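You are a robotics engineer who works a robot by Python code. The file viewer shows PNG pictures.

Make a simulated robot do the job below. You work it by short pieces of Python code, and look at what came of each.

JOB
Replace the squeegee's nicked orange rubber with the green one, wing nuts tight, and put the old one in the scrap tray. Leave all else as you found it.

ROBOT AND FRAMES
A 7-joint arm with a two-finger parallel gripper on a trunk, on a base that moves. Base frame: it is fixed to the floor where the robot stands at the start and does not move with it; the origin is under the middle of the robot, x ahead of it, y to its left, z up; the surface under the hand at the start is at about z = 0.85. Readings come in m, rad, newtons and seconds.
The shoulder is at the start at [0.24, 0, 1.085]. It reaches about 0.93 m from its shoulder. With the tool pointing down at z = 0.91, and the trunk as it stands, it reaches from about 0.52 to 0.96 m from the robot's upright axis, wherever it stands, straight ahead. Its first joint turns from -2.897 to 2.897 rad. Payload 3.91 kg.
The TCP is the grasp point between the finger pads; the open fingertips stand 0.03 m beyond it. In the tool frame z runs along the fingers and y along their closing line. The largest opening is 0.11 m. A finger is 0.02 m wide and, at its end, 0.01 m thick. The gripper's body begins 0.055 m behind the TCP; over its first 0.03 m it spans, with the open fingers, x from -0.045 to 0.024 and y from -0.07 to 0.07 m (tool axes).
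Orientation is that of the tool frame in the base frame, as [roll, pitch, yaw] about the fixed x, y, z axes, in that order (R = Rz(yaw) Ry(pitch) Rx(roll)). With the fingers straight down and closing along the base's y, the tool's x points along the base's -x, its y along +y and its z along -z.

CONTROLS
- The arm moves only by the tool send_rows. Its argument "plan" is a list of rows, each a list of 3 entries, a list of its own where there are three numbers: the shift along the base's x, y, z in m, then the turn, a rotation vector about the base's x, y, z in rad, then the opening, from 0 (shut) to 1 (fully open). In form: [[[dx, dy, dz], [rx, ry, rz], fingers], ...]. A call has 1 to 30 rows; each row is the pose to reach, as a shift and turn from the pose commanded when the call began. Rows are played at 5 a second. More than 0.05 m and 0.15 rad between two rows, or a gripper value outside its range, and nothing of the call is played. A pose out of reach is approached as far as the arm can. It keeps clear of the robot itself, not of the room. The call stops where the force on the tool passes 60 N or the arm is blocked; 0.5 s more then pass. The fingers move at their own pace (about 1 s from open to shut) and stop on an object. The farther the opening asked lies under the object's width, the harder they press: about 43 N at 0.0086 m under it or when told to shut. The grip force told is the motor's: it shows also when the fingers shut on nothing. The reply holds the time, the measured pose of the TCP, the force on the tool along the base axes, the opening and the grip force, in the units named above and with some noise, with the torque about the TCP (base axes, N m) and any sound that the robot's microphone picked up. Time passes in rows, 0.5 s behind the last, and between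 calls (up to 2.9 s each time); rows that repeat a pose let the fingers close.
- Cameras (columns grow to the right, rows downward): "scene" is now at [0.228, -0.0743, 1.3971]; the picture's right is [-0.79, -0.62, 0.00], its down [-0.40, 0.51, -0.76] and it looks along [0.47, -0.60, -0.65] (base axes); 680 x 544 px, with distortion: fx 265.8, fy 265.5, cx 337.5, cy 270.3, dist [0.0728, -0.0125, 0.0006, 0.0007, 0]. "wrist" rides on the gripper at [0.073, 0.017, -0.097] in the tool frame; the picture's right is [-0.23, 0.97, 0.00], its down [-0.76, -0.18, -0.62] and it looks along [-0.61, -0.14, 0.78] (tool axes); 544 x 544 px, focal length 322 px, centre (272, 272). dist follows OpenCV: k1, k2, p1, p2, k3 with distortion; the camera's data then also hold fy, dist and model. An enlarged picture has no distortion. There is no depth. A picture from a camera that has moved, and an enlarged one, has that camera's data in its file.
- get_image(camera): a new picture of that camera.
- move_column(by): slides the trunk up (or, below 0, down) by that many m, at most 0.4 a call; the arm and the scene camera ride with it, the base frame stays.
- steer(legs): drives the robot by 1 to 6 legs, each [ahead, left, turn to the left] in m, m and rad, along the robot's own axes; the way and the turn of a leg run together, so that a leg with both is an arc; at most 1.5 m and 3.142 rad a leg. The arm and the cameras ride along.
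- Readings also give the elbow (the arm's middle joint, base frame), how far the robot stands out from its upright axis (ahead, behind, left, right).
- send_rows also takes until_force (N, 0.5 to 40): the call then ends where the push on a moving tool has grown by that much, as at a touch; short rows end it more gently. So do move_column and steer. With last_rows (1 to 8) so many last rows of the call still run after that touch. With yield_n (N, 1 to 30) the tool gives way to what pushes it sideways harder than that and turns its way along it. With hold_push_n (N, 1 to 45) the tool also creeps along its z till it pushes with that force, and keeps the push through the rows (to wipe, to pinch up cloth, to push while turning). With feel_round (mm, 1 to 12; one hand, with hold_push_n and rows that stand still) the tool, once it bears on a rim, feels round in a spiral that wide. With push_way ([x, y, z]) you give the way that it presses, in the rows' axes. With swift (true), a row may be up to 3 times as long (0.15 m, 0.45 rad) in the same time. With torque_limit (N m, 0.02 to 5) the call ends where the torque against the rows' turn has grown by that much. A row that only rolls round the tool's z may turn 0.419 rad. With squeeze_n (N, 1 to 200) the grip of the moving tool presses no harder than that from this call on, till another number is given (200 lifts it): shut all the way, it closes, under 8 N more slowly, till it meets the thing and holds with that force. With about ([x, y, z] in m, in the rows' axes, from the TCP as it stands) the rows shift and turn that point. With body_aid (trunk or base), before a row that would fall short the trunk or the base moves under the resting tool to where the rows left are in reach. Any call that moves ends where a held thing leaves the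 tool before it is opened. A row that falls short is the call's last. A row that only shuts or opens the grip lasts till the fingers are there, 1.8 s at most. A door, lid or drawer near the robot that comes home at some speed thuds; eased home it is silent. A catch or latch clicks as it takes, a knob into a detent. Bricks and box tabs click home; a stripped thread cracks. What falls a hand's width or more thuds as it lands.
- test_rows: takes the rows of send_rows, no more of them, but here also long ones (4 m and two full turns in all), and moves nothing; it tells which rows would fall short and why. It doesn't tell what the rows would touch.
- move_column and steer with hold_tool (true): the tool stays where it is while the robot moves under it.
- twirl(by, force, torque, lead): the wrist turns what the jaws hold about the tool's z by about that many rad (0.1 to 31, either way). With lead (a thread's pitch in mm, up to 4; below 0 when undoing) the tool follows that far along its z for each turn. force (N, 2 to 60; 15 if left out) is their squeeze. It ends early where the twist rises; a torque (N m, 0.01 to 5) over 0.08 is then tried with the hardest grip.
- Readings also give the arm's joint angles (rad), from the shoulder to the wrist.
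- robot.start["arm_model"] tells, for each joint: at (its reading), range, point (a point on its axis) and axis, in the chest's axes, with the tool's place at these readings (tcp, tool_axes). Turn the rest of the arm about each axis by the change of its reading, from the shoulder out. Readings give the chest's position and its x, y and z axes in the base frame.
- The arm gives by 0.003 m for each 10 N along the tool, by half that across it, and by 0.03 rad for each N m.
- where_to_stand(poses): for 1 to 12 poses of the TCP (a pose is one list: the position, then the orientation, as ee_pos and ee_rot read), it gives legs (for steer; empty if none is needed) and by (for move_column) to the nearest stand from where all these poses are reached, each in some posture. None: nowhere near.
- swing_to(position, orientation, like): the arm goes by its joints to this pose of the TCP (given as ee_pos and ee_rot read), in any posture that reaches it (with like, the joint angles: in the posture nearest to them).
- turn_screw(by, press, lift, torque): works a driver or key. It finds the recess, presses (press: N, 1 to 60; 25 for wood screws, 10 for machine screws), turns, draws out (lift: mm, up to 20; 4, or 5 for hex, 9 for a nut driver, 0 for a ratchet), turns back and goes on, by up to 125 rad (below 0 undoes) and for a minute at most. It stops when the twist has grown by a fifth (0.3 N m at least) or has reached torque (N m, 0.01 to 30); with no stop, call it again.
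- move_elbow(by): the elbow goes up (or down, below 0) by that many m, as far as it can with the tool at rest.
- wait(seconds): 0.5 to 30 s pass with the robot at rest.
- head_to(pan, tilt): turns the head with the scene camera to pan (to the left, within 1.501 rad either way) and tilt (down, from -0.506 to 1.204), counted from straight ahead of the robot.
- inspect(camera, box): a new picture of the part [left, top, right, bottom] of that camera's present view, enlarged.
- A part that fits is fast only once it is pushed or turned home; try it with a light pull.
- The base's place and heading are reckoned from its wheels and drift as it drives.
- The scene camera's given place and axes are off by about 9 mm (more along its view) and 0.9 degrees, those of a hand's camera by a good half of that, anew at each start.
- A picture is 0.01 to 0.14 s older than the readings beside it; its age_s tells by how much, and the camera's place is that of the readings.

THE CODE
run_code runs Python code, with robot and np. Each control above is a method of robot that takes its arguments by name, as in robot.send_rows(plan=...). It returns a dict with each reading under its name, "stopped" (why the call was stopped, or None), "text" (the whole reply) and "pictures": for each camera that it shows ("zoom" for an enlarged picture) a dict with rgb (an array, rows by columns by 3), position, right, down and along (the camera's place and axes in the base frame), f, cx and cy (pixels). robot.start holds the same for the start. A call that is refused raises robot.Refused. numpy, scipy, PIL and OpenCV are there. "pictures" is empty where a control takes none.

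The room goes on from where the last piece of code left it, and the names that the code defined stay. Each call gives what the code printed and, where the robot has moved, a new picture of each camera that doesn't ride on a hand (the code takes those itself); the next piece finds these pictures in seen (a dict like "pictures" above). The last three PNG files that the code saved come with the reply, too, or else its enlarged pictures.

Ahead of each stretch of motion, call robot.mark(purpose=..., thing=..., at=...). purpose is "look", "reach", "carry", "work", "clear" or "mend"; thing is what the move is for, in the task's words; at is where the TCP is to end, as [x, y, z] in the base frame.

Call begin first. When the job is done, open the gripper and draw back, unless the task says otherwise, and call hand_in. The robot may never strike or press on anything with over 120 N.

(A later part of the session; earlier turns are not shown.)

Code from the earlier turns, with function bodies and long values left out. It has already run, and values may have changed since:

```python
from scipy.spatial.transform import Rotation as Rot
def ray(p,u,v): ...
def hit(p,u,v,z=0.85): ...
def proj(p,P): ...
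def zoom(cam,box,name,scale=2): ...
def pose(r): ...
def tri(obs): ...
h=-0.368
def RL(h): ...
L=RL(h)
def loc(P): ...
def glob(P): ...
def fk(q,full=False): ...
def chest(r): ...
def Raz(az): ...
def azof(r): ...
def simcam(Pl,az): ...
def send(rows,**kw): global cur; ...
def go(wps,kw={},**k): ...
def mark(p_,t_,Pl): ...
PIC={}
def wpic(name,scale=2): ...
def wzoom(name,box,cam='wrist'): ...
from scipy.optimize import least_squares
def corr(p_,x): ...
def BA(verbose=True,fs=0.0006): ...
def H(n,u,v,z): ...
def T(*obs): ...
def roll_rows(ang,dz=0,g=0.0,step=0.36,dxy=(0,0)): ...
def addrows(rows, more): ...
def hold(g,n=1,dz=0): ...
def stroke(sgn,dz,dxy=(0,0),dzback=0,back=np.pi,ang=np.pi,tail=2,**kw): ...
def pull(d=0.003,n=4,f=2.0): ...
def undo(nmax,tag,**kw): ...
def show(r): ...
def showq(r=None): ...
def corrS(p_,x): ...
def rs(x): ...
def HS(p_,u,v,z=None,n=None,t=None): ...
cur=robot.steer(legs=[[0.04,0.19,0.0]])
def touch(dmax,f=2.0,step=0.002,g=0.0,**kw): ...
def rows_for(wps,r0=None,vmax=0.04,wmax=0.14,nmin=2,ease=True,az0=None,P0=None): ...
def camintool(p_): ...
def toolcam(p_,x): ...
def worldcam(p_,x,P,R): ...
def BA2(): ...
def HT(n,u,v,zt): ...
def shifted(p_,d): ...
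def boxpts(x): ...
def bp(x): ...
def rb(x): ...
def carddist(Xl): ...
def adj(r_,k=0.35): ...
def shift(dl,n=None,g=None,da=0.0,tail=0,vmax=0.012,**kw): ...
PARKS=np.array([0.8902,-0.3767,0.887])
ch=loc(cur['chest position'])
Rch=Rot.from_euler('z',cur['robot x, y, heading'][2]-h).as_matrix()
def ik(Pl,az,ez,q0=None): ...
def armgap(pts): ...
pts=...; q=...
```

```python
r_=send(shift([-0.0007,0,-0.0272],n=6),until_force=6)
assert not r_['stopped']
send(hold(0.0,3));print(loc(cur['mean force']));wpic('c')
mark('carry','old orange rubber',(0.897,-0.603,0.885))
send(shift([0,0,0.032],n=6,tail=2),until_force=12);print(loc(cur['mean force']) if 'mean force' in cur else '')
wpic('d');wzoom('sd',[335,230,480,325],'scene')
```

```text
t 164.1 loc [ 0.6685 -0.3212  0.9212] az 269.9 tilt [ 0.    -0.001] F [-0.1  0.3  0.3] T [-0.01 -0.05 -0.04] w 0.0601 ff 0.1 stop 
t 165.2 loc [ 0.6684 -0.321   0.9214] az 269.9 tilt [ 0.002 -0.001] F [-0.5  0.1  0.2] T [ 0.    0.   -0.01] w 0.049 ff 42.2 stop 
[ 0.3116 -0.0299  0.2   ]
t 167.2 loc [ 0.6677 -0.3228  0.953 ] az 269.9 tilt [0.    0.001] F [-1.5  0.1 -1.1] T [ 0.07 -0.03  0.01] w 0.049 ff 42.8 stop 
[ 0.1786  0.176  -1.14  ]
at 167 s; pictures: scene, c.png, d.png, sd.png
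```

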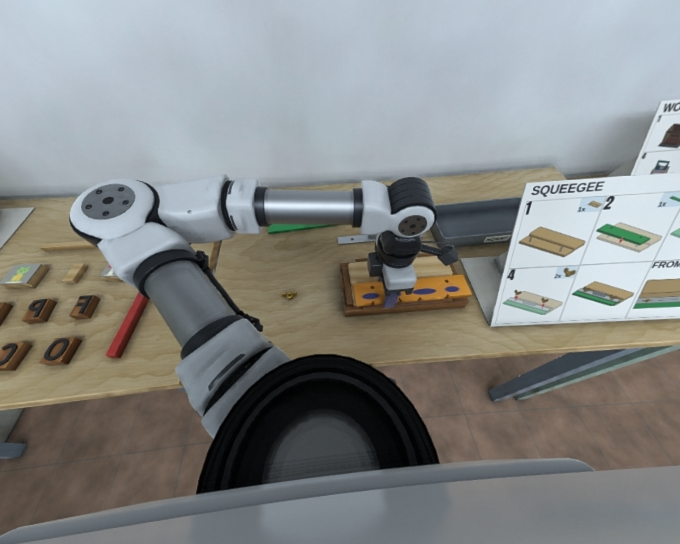

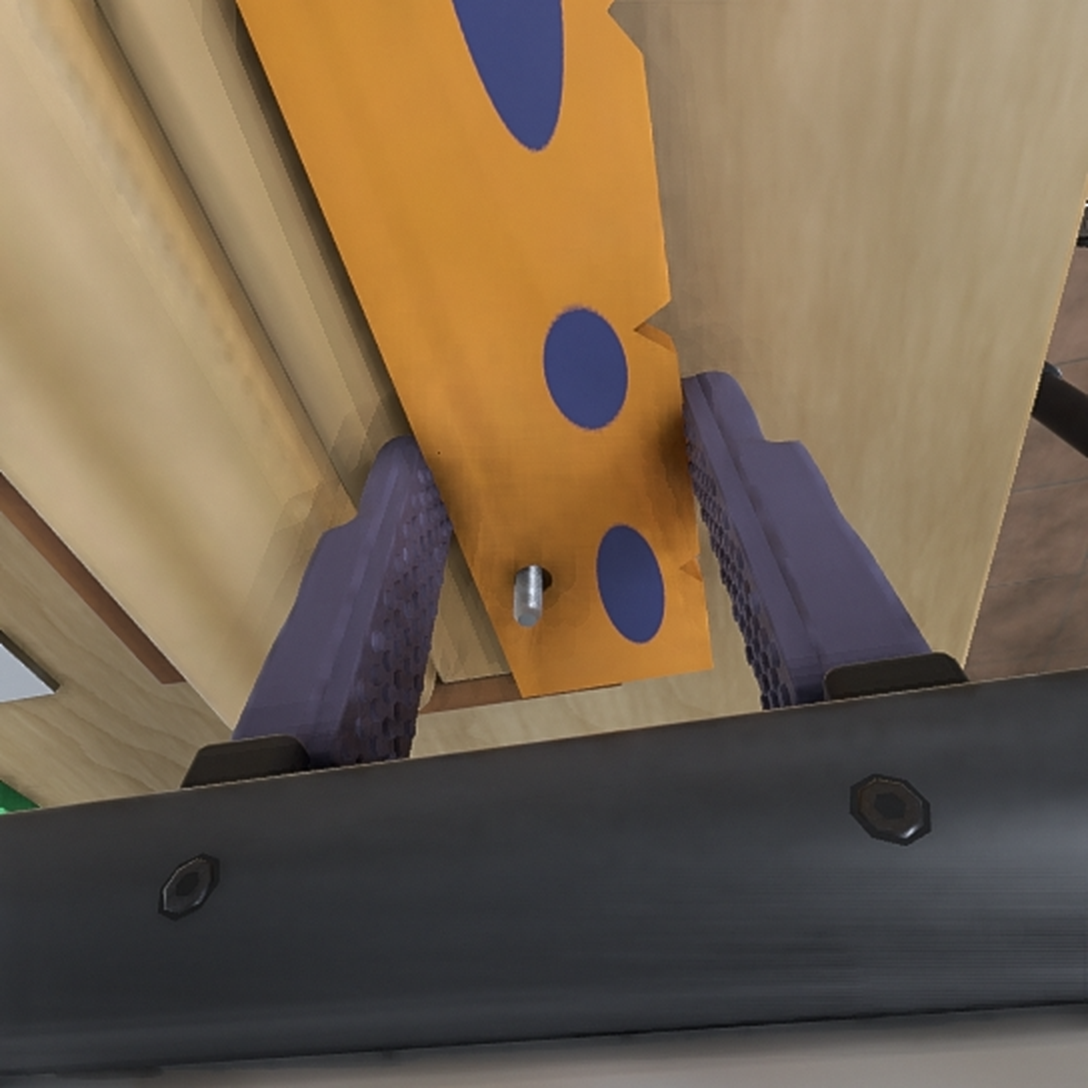

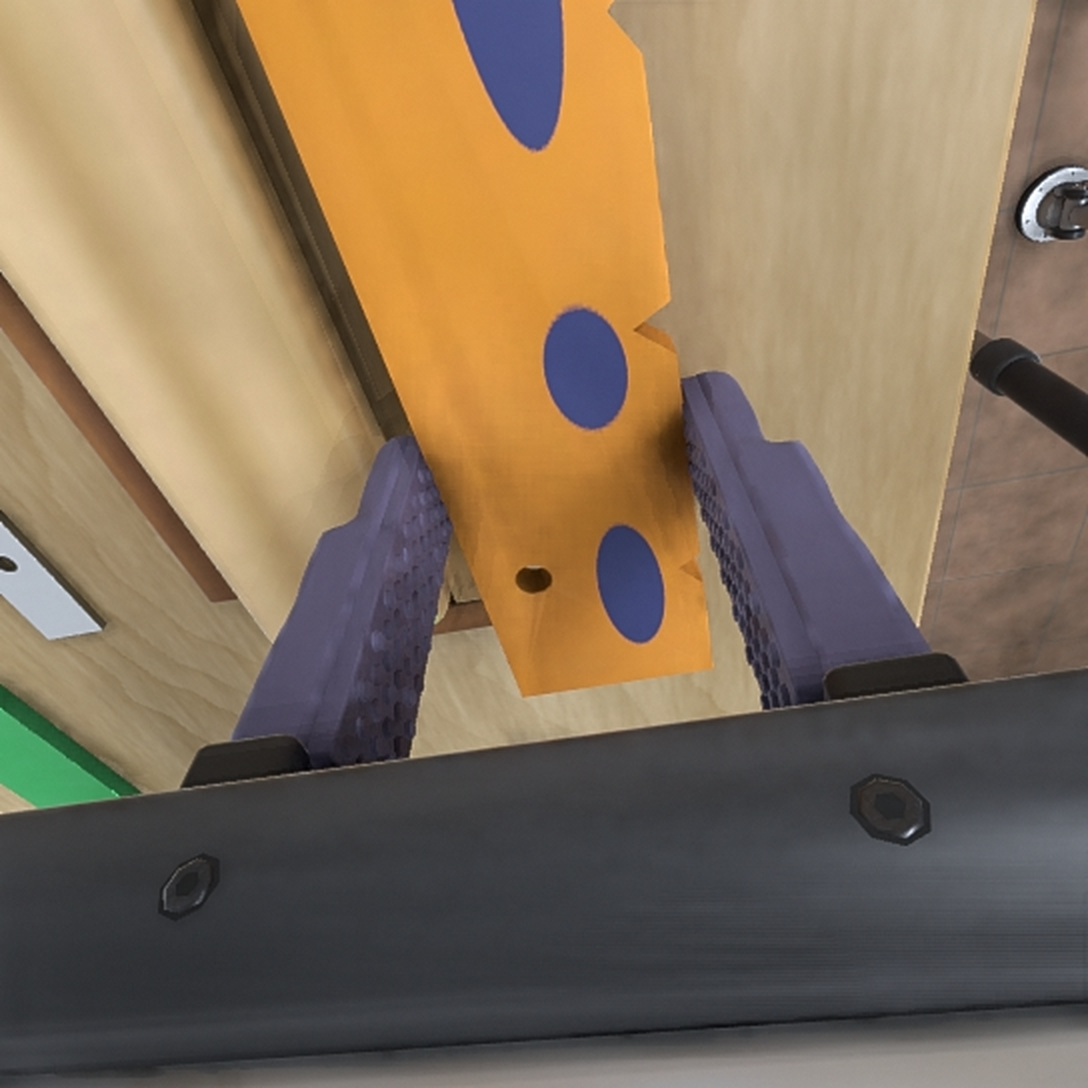

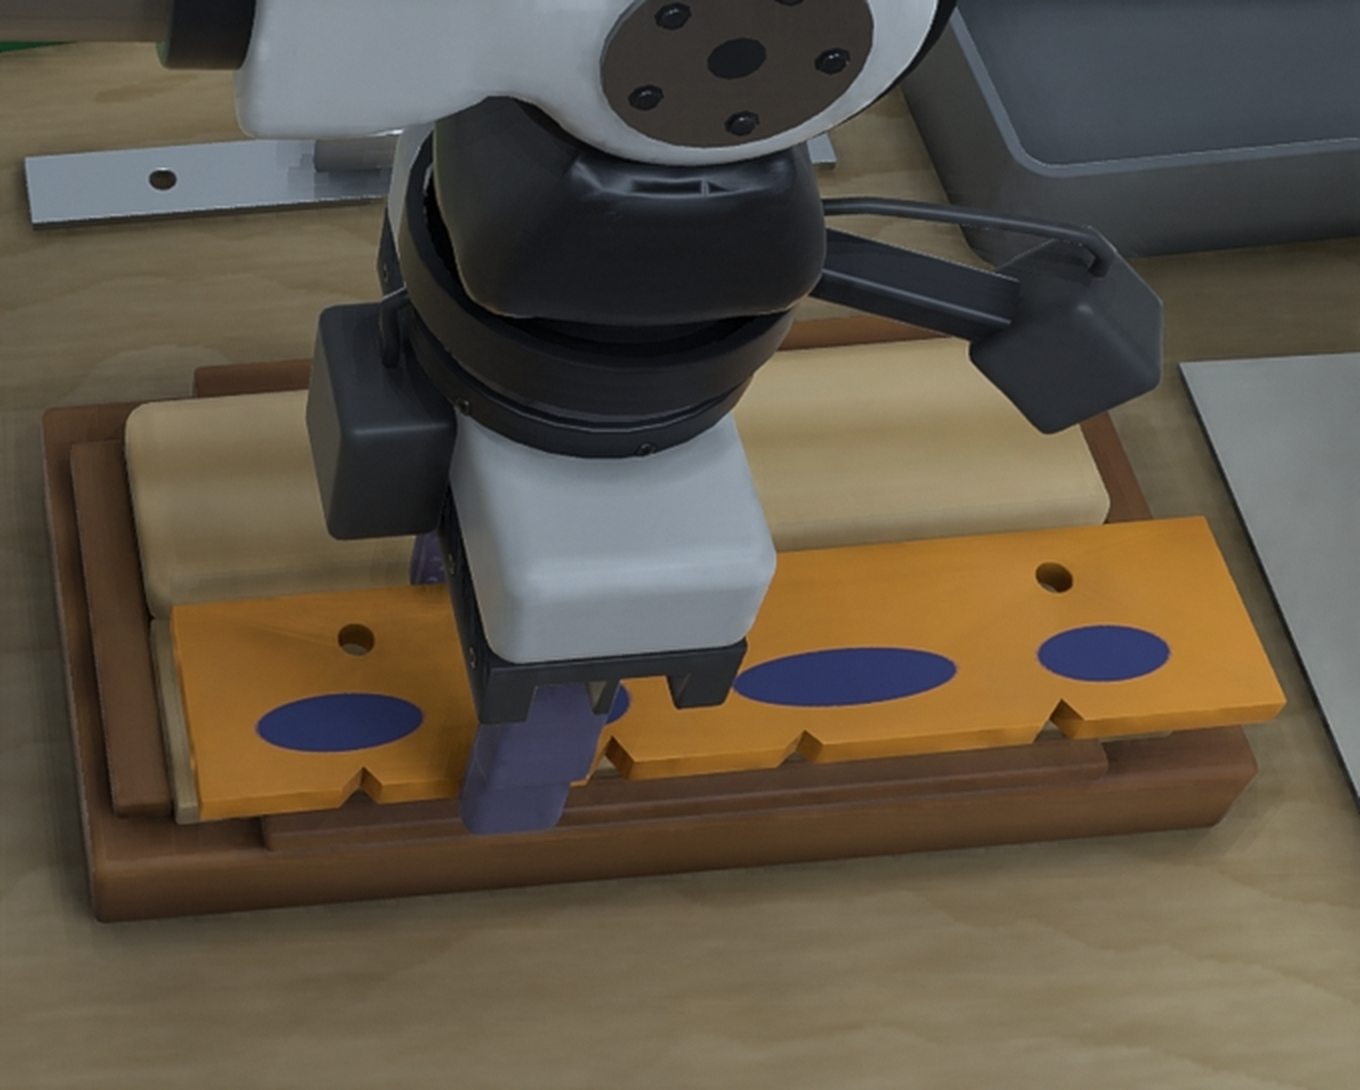

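```python
rows=rows_for([((0.74,-0.325,0.962),270,0),((0.855,-0.36,0.96),270,0),((0.895,-0.47,0.955),270,0),((0.897,-0.601,0.945),270,0)],vmax=0.035)
print(len(rows),robot.test_rows(plan=rows)['text'])
for r_ in rows:
    Pl=loc(np.array(cur['ee_pos'])+r_[0]);print(Pl.round(3),end=' ')
send(rows);showq()
wpic('e');wzoom('se',[410,130,570,290],'scene')
```

```text
14 every row is in reach
[ 0.688 -0.323  0.957] [ 0.713 -0.324  0.96 ] [ 0.743 -0.325  0.962] [ 0.778 -0.33   0.962] [ 0.817 -0.34   0.961] [ 0.849 -0.355  0.96 ] [ 0.869 -0.378  0.959] [ 0.885 -0.416  0.958] [ 0.894 -0.457  0.956] [ 0.896 -0.492  0.954] [ 0.896 -0.525  0.951] [ 0.897 -0.555  0.949] [ 0.897 -0.58   0.947] [ 0.897 -0.601  0.945] t 170.5 loc [ 0.8966 -0.5989  0.944 ] az 269.9 tilt [0.002 0.001] F [-0.6 -0.  -0.6] T [ 0.06 -0.03  0.  ] w 0.049 ff 42.8 stop 
   q [0.155, 1.642, 1.606, 1.044, 1.492, 1.576, 0.375] elbow [ 0.733 -0.275  1.143] trunk [-0.636, 0.046] [2.618, -3.316]
at 171 s; pictures: scene, e.png, se.png
```

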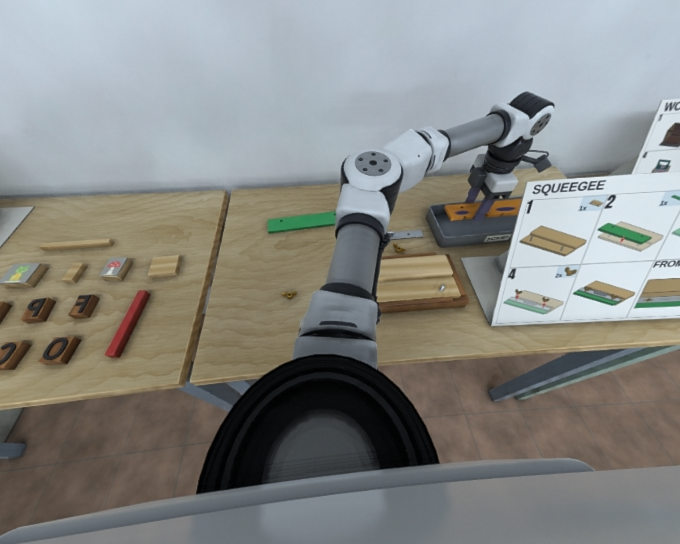

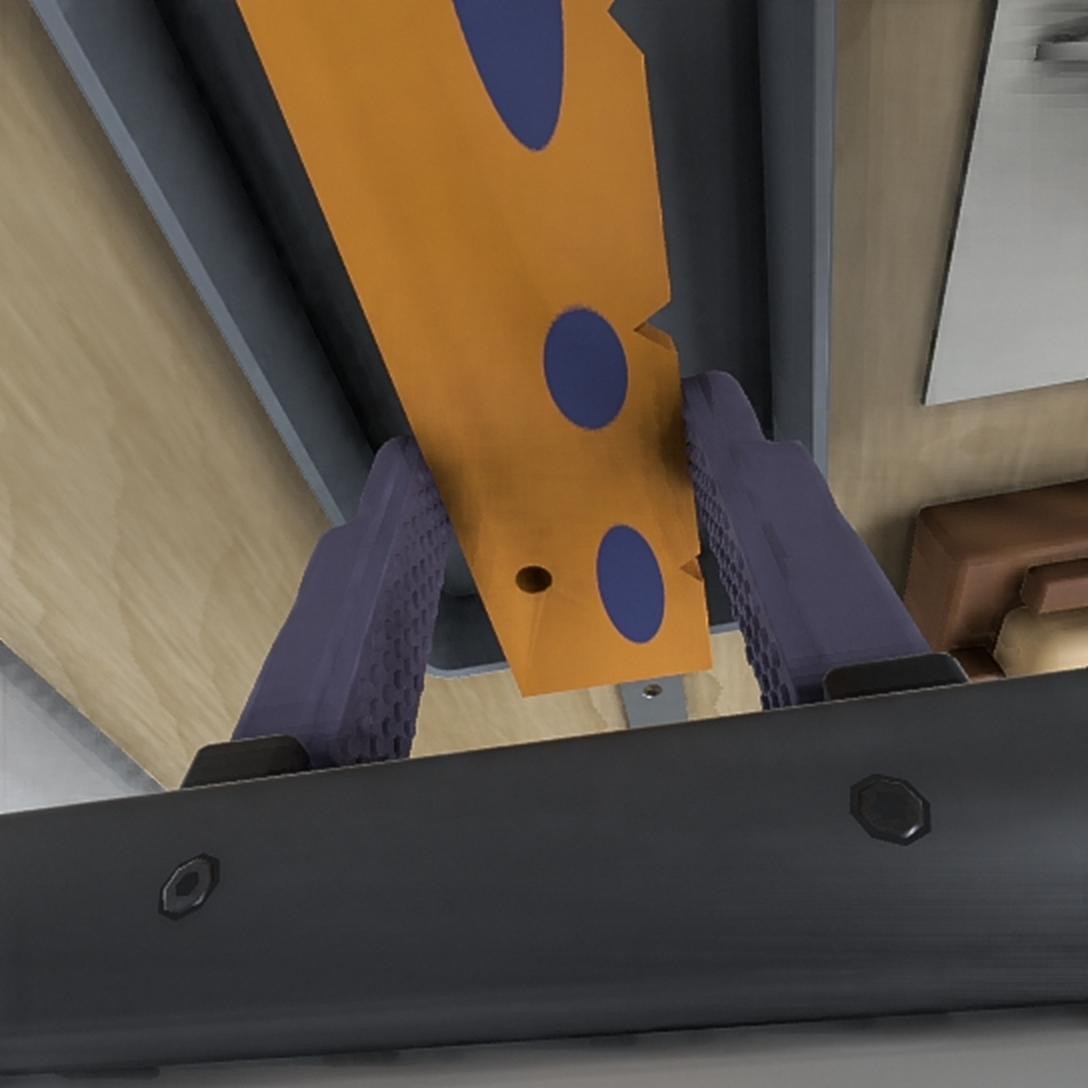

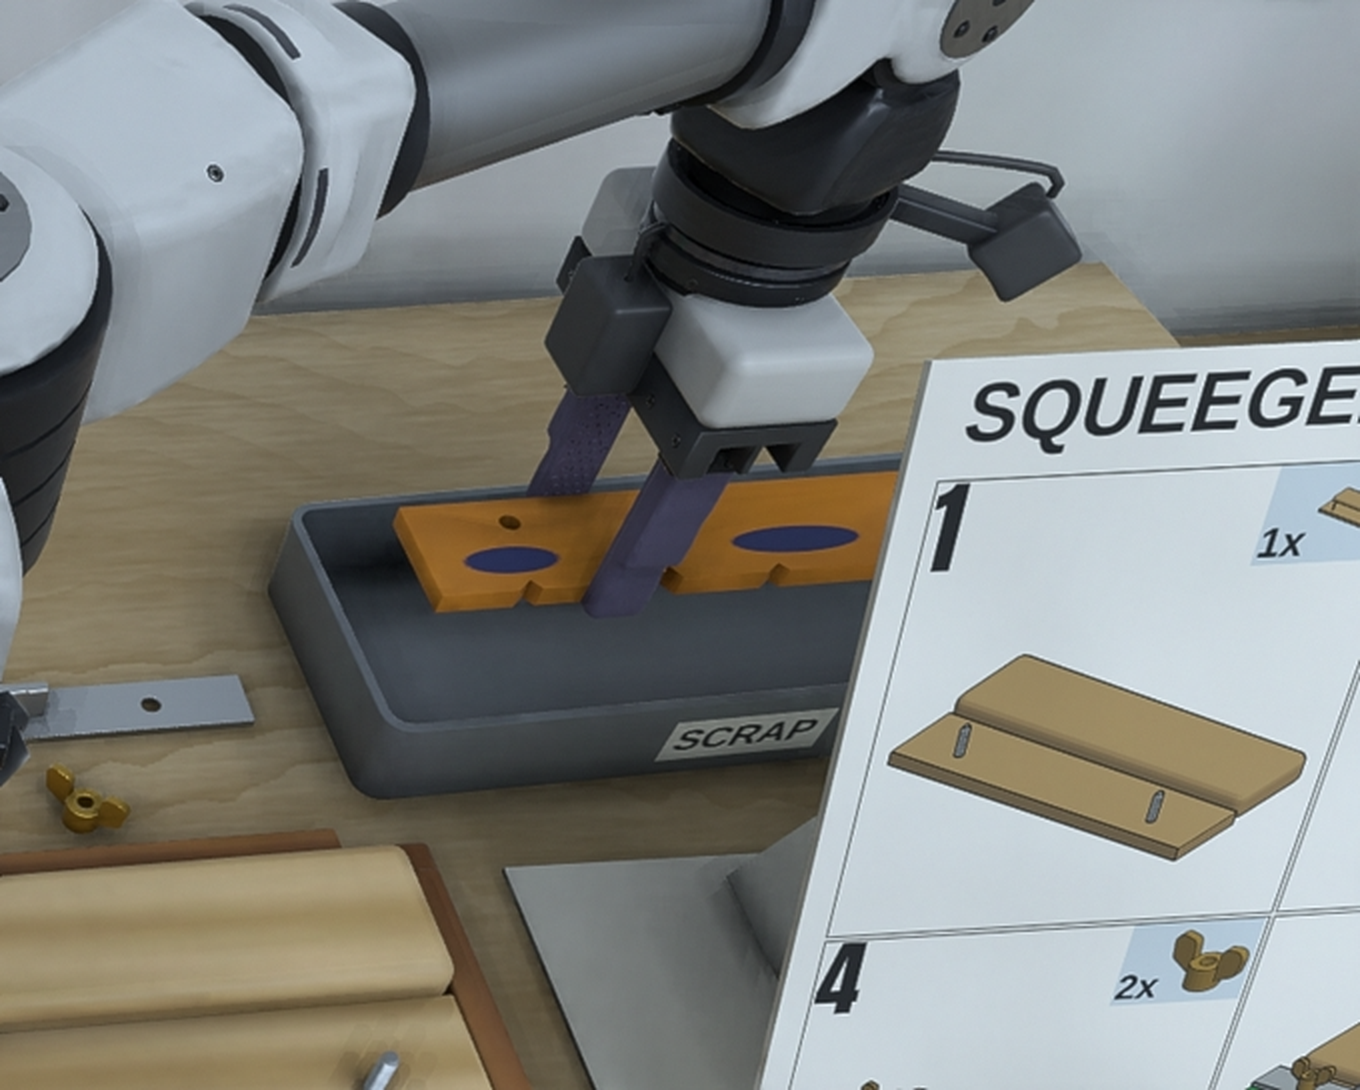

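```python
for nm,u,v in (('front',823,300),('back',150,200),('left',480,672)):print(nm,HT('e',u,v,0.052))
rows=[[[0,0,-z_],[0,0,0],0.0] for z_ in np.r_[np.arange(0.005,0.051,0.005),np.arange(0.053,0.068,0.0025)]]
send(rows,until_force=3);showq()
wpic('f');wzoom('sf',[410,130,570,290],'scene')
```

```text
front [0.01   0.0592 0.052 ]
back [ 0.0582 -0.0674  0.052 ]
left [-0.0876 -0.0444  0.052 ]
t 174.3 loc [ 0.8955 -0.5995  0.8847] az 269.9 tilt [ 0.    -0.003] F [-0.7 -0.3  0. ] T [-0.12  0.03 -0.05] w 0.049 ff 43.5 stop stopped in row 16: the force on the tool changed by as much as was ask
   q [0.157, 1.564, 1.653, 1.044, 1.534, 1.494, 0.374] elbow [ 0.732 -0.277  1.113] trunk [-0.635, 0.048] [2.618, -3.316]
at 174 s; pictures: scene, f.png, sf.png
```

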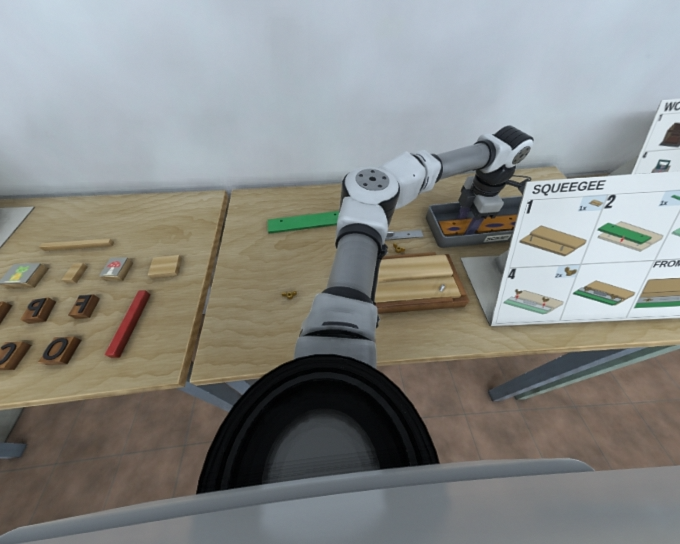

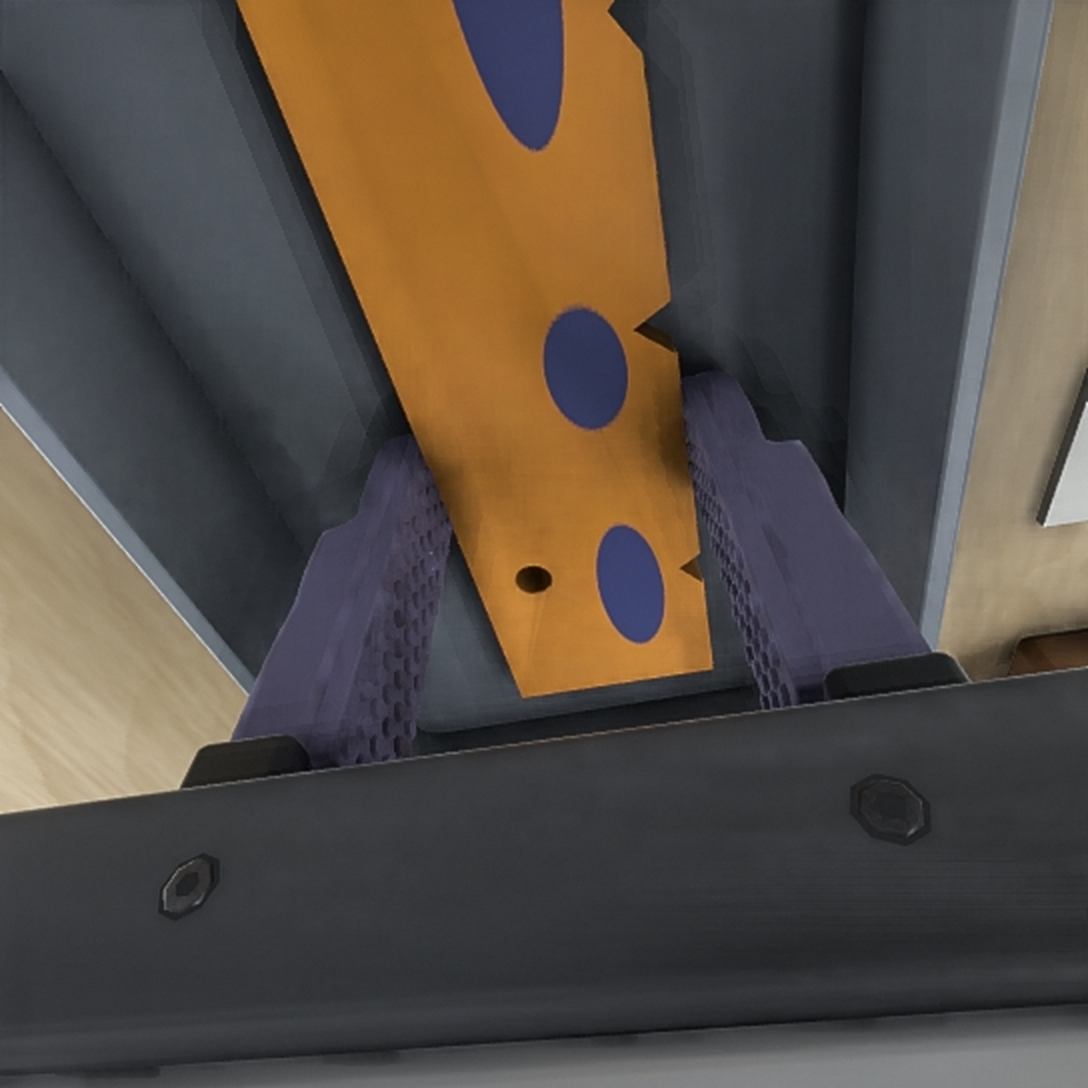

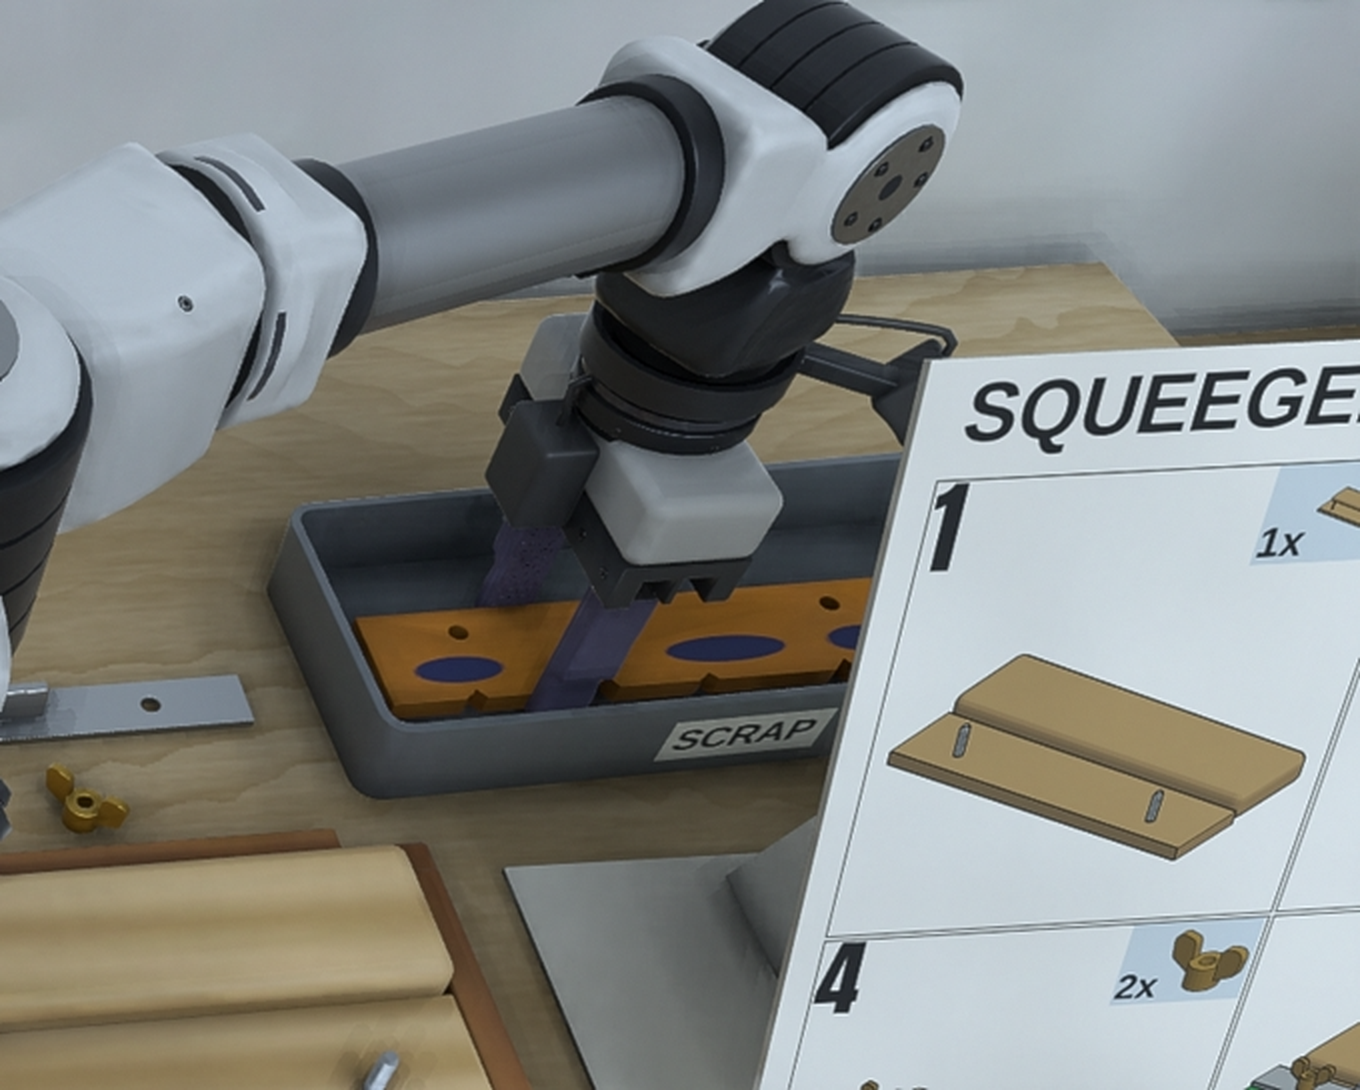

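```python
g=[HS(PIC['sg2'],u/2,v/2,z=0.859) for u,v in ((319,411),(986,329),(149,395),(152,544),(1139,275),(1177,415))]
print(np.array(g));gc=np.mean(g[2:],0);gd=(g[4]+g[5]-g[2]-g[3]);gd/=np.linalg.norm(gd);gaz=np.degrees(np.arctan2(gd[1],gd[0]))%360
gt=gc+0.016*gd;print(gc,gaz,gt)
p0=loc(cur['ee_pos'])
mark('clear','old orange rubber',(p0[0],p0[1],0.945))
send(hold(0.066/0.11))
mark('reach','green rubber',(gt[0],gt[1],0.882))
rows=rows_for([((p0[0],p0[1],0.925),270,0.066),((0.90,-0.55,0.96),270,0.066),((0.94,-0.27,0.955),gaz,0.066),((gt[0],gt[1],0.915),gaz,0.066)],vmax=0.04)
print(robot.test_rows(plan=rows)['text']);send(rows);showq()
wpic('g');wzoom('gz',[140,0,260,120]);wzoom('gf',[230,270,350,390])
```

```text
[[ 0.9696 -0.0824  0.859 ]
 [ 0.9816 -0.2405  0.859 ]
 [ 0.9788 -0.0423  0.859 ]
 [ 0.9305 -0.0457  0.859 ]
 [ 0.9966 -0.2791  0.859 ]
 [ 0.9485 -0.2825  0.859 ]]
[ 0.9636 -0.1624  0.859 ] 274.32241159206063 [ 0.9648 -0.1783  0.859 ]
t 175.0 loc [ 0.8972 -0.5992  0.8849] az 269.9 tilt [ 0.    -0.003] F [ 0.6 -0.1  0.5] T [-0.01  0.01  0.  ] w 0.0661 ff 0.0 stop 
every row is in reach
t 178.2 loc [ 0.9637 -0.1797  0.9155] az 274.4 tilt [-0.006  0.002] F [ 0.8 -0.6 -0.7] T [-0.04  0.02 -0.03] w 0.0661 ff 0.0 stop 
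   q [-0.747, 1.62, 1.616, 1.471, 1.513, 1.536, 0.771] elbow [0.675 0.033 1.134] trunk [-0.635, 0.048] [2.094, -4.014]
at 178 s; pictures: scene, g.png, gz.png, gf.png
```

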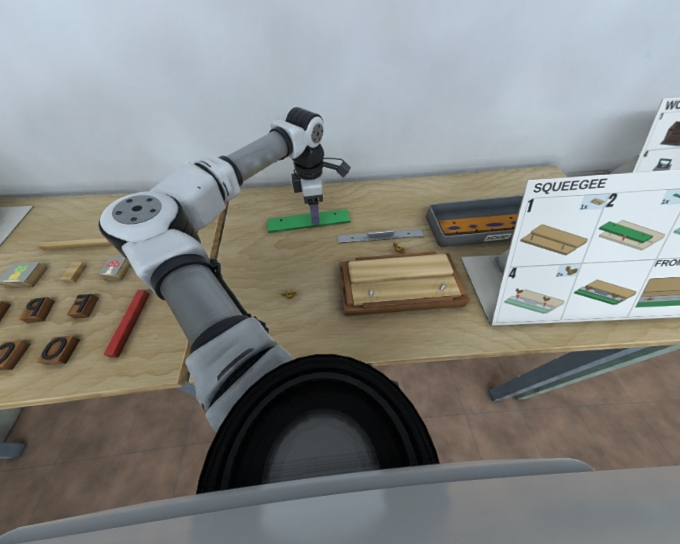

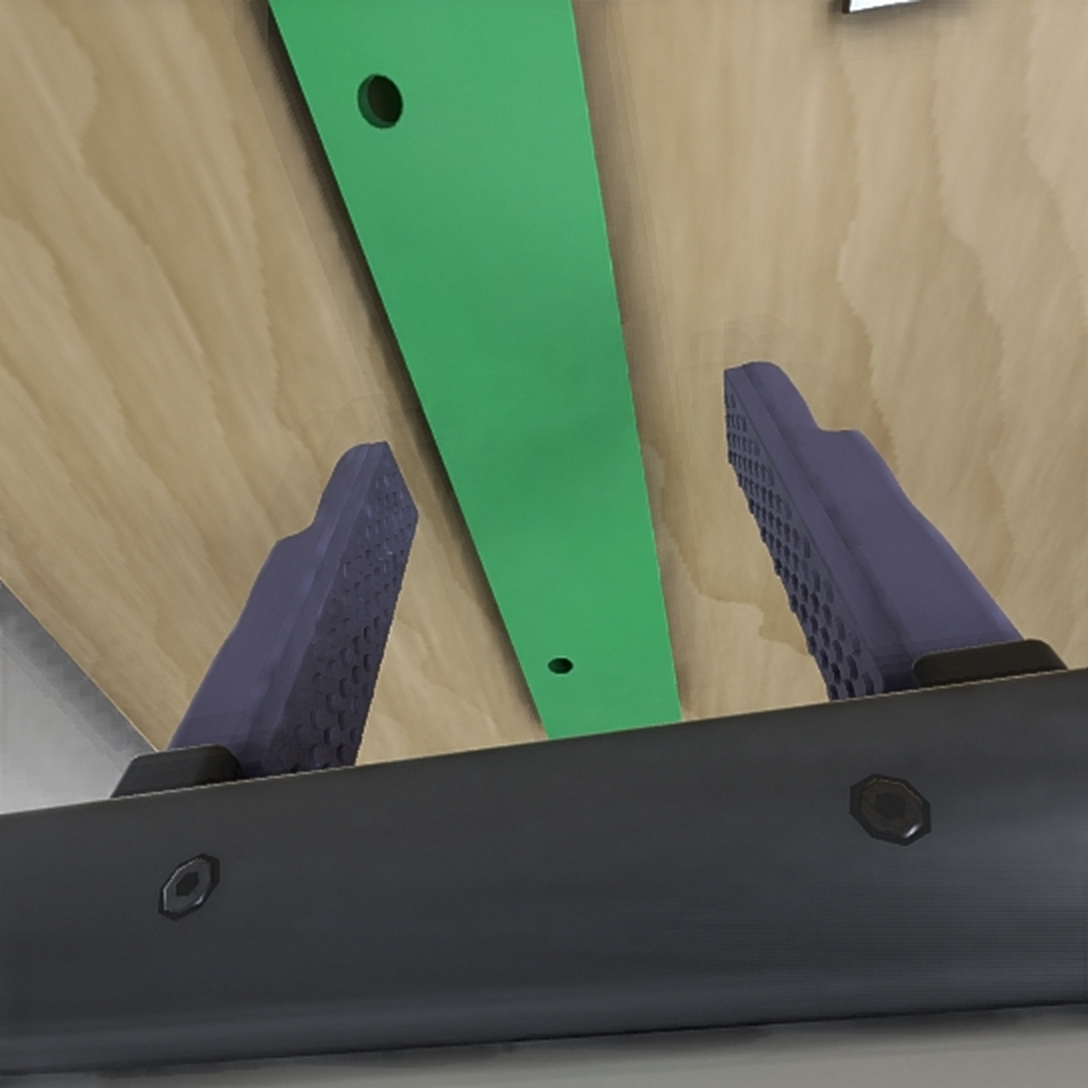

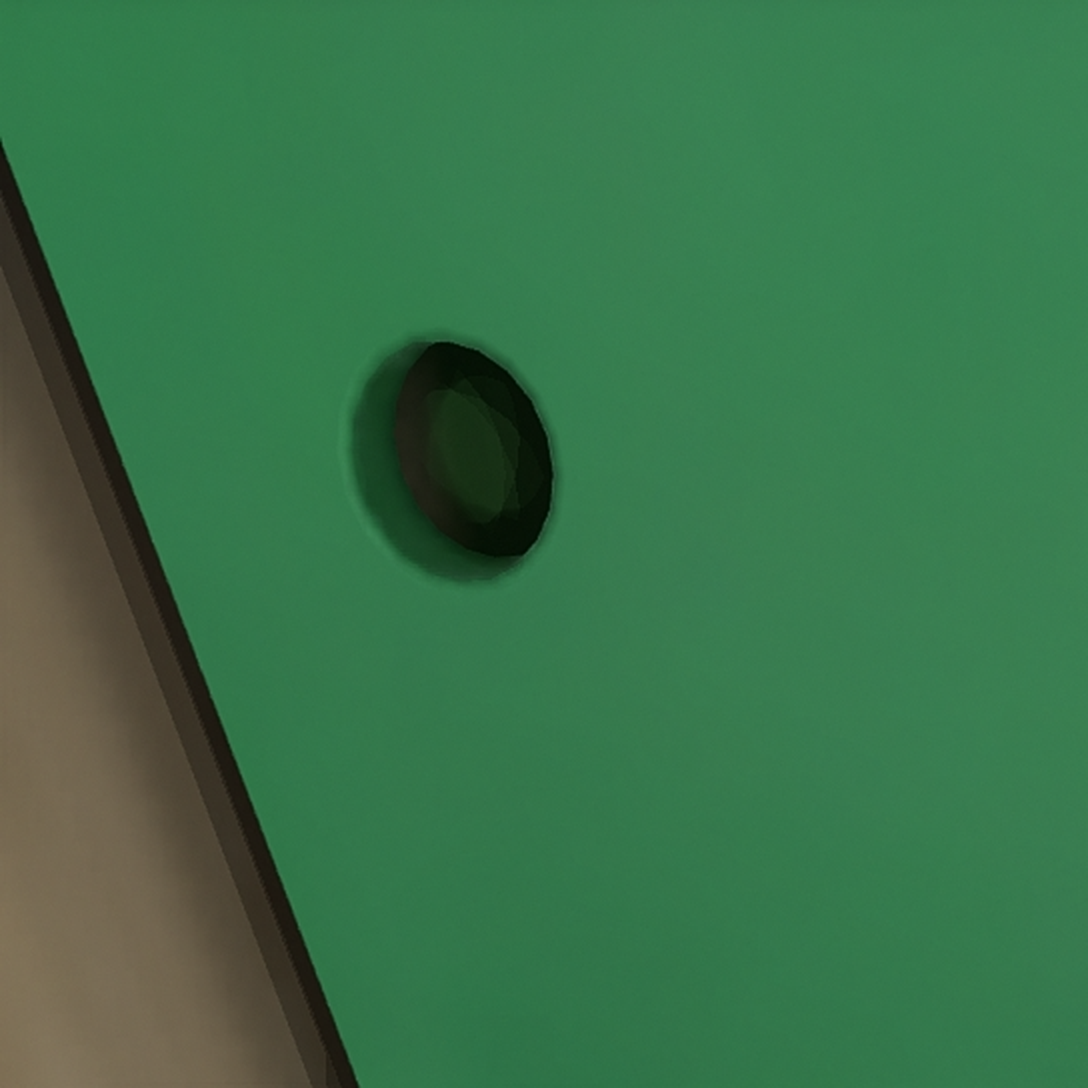

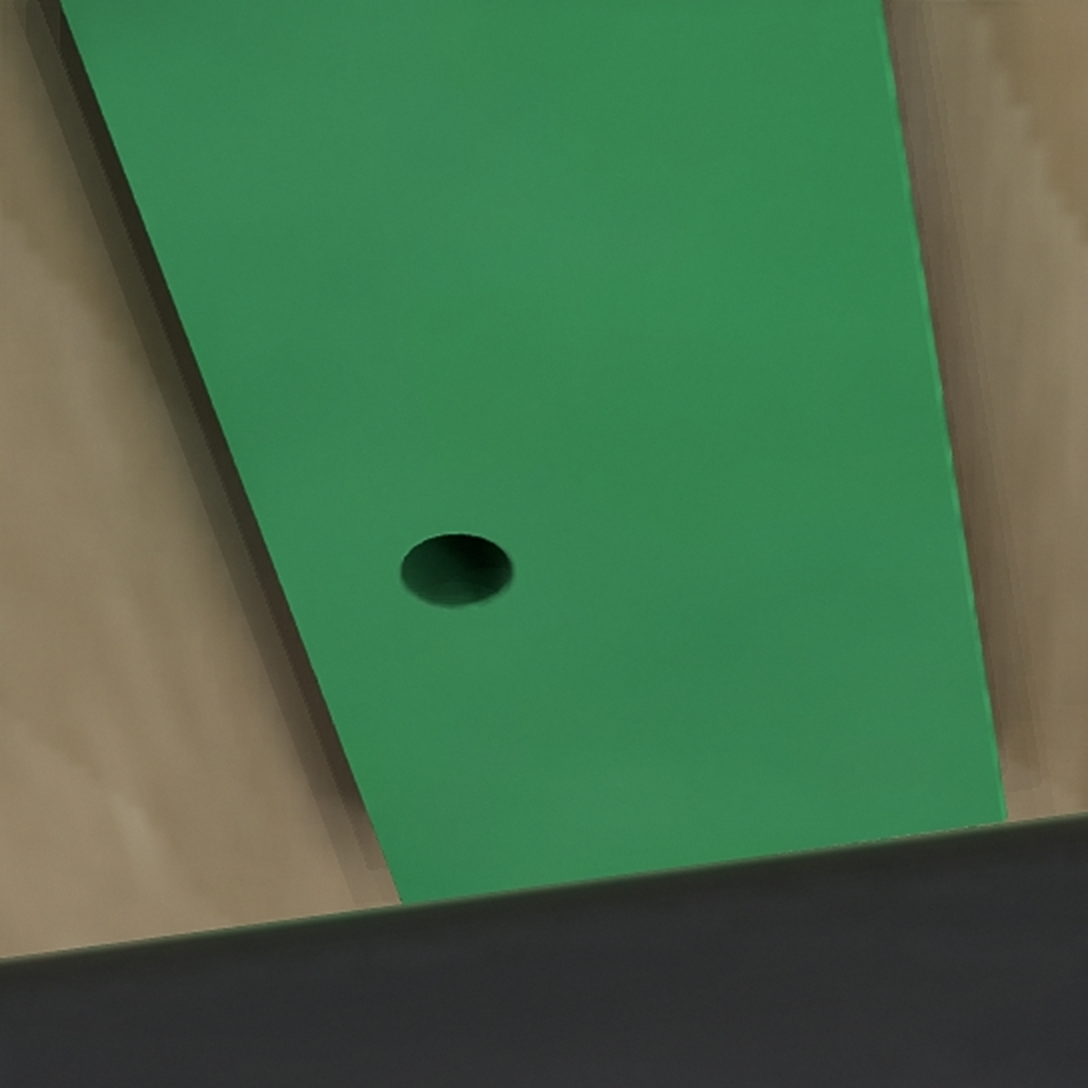

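```python
from scipy.optimize import brentq
def two(A,B,d=0.16):
    zt=brentq(lambda z:np.linalg.norm(HT(*A,z)-HT(*B,z))-d,0.0,0.2);return HT(*A,zt),HT(*B,zt)
a,b=two(('gz',452,459),('gf',457,570));print(a,b,np.degrees(np.arctan2((a-b)[1],(a-b)[0])))
zt=a[2];print(HT('g',269,0,zt),HT('gf',401,903,zt),HT('g',571,0,zt),HT('gf',1003,820,zt))
wzoom('ss4',[335,230,480,325],'scene');wzoom('st4',[415,165,545,265],'scene')
```

```text
[ 0.063  -0.0198  0.0578] [-0.097  -0.0196  0.0578] -0.08641840995719577
[ 0.0806 -0.0328  0.0578] [-0.1363 -0.0326  0.0578] [0.0691 0.0173 0.0578] [-0.1362  0.0169  0.0578]
at 178 s; pictures: ss4.png, st4.png
```

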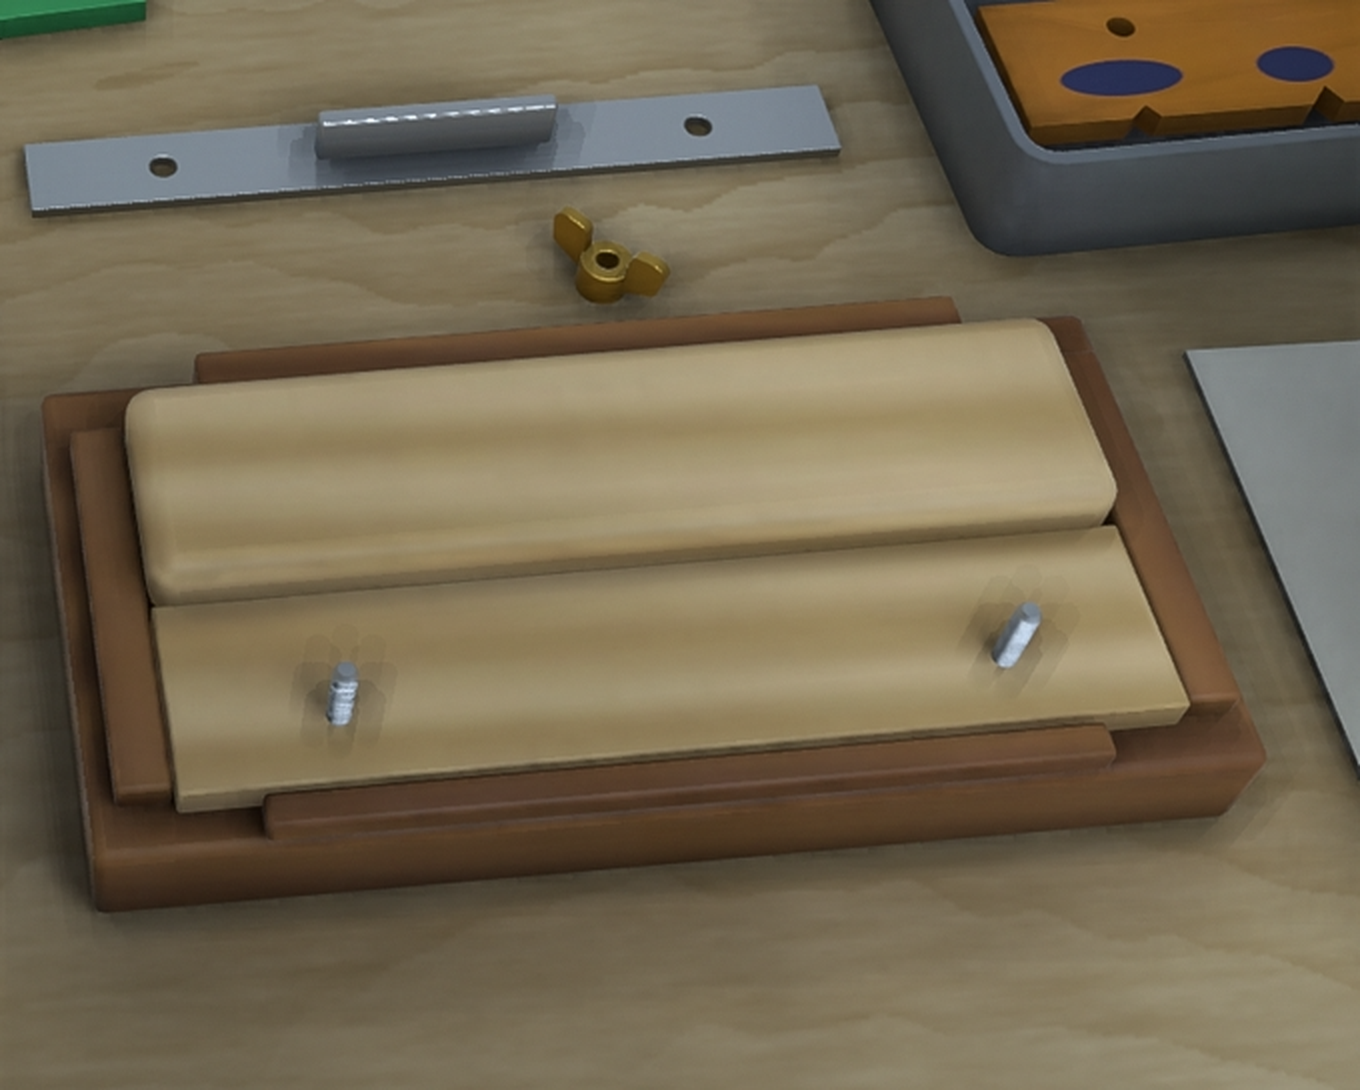

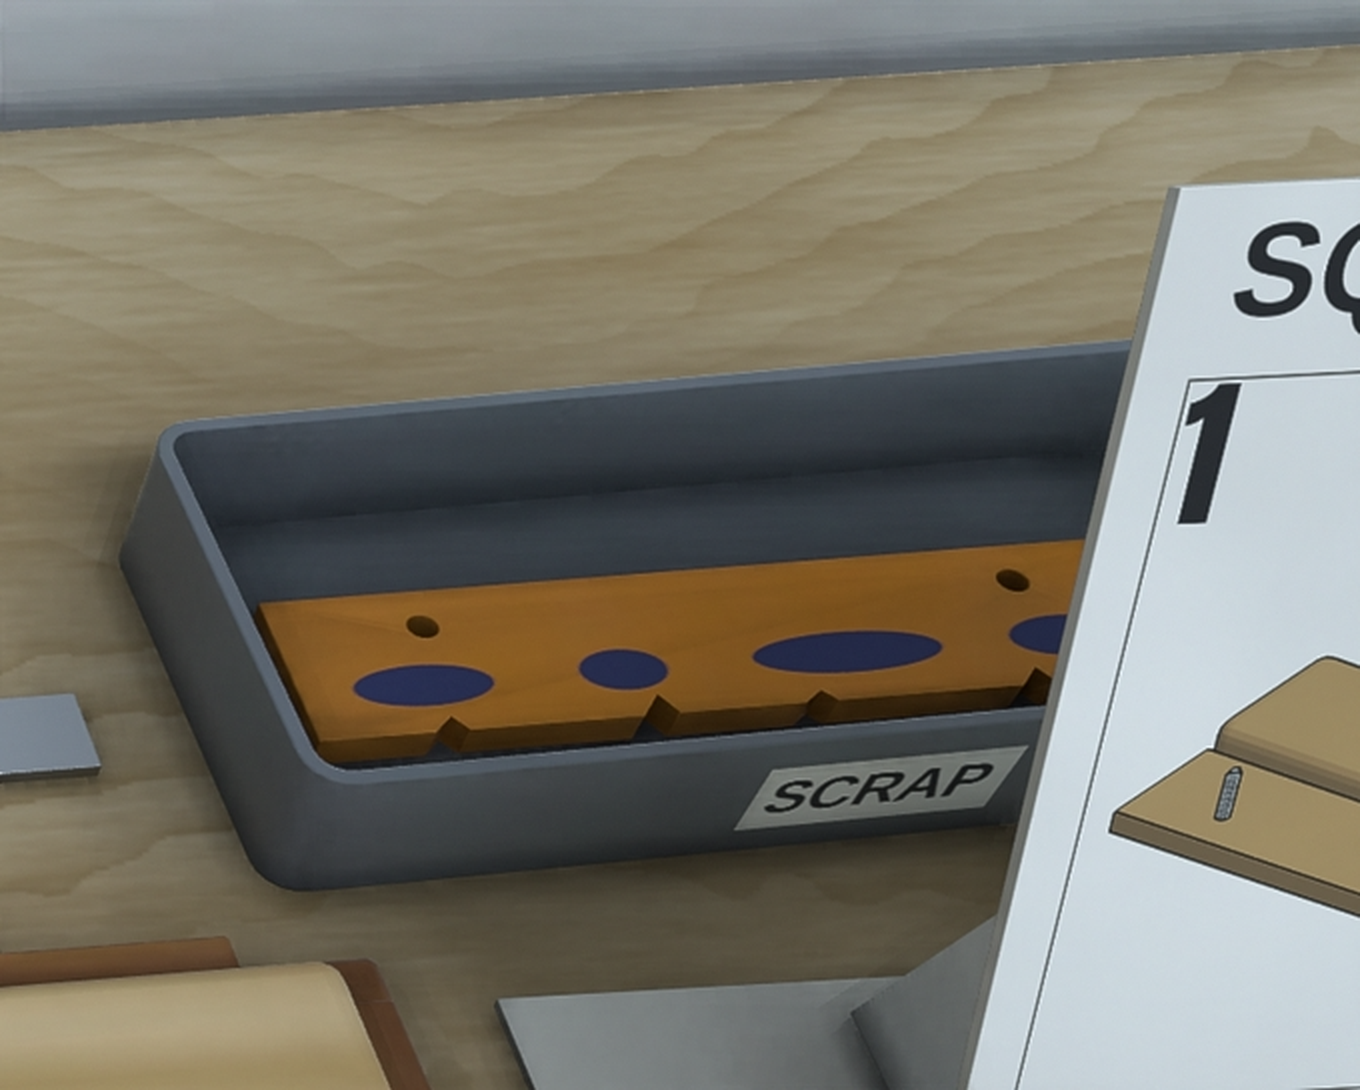

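```python
def tool2loc(v,az=None):
    az=azof(cur) if az is None else az
    return L.T@Raz(az)@np.array(v,float)
d=tool2loc([0,-0.0078,0]);g_=0.066/0.11
rows=[[[float(v) for v in glob([d[0]*k,d[1]*k,-z_])],[0,0,0],g_] for k,z_ in ((0.4,0.004),(0.85,0.011),(1,0.019),(1,0.026),(1,0.0315),(1,0.0343))]
r_=send(rows,until_force=6);assert not r_['stopped']
send(hold(0.0,3));print(loc(cur['mean force']))
wpic('h');wzoom('hz',[130,0,250,120])
```

```text
t 180.2 loc [ 0.9713 -0.1778  0.8806] az 274.6 tilt [-0.006  0.002] F [ 0.1 -0.3  0.3] T [-0.01  0.04  0.03] w 0.0661 ff 0.0 stop 
t 181.6 loc [ 0.9711 -0.1784  0.8806] az 274.4 tilt [-0.004  0.002] F [-0.8  0.4  0.1] T [0.12 0.05 0.04] w 0.0494 ff 42.2 stop 
[ 0.1106 -0.0645  0.19  ]
at 182 s; pictures: scene, h.png, hz.png
```

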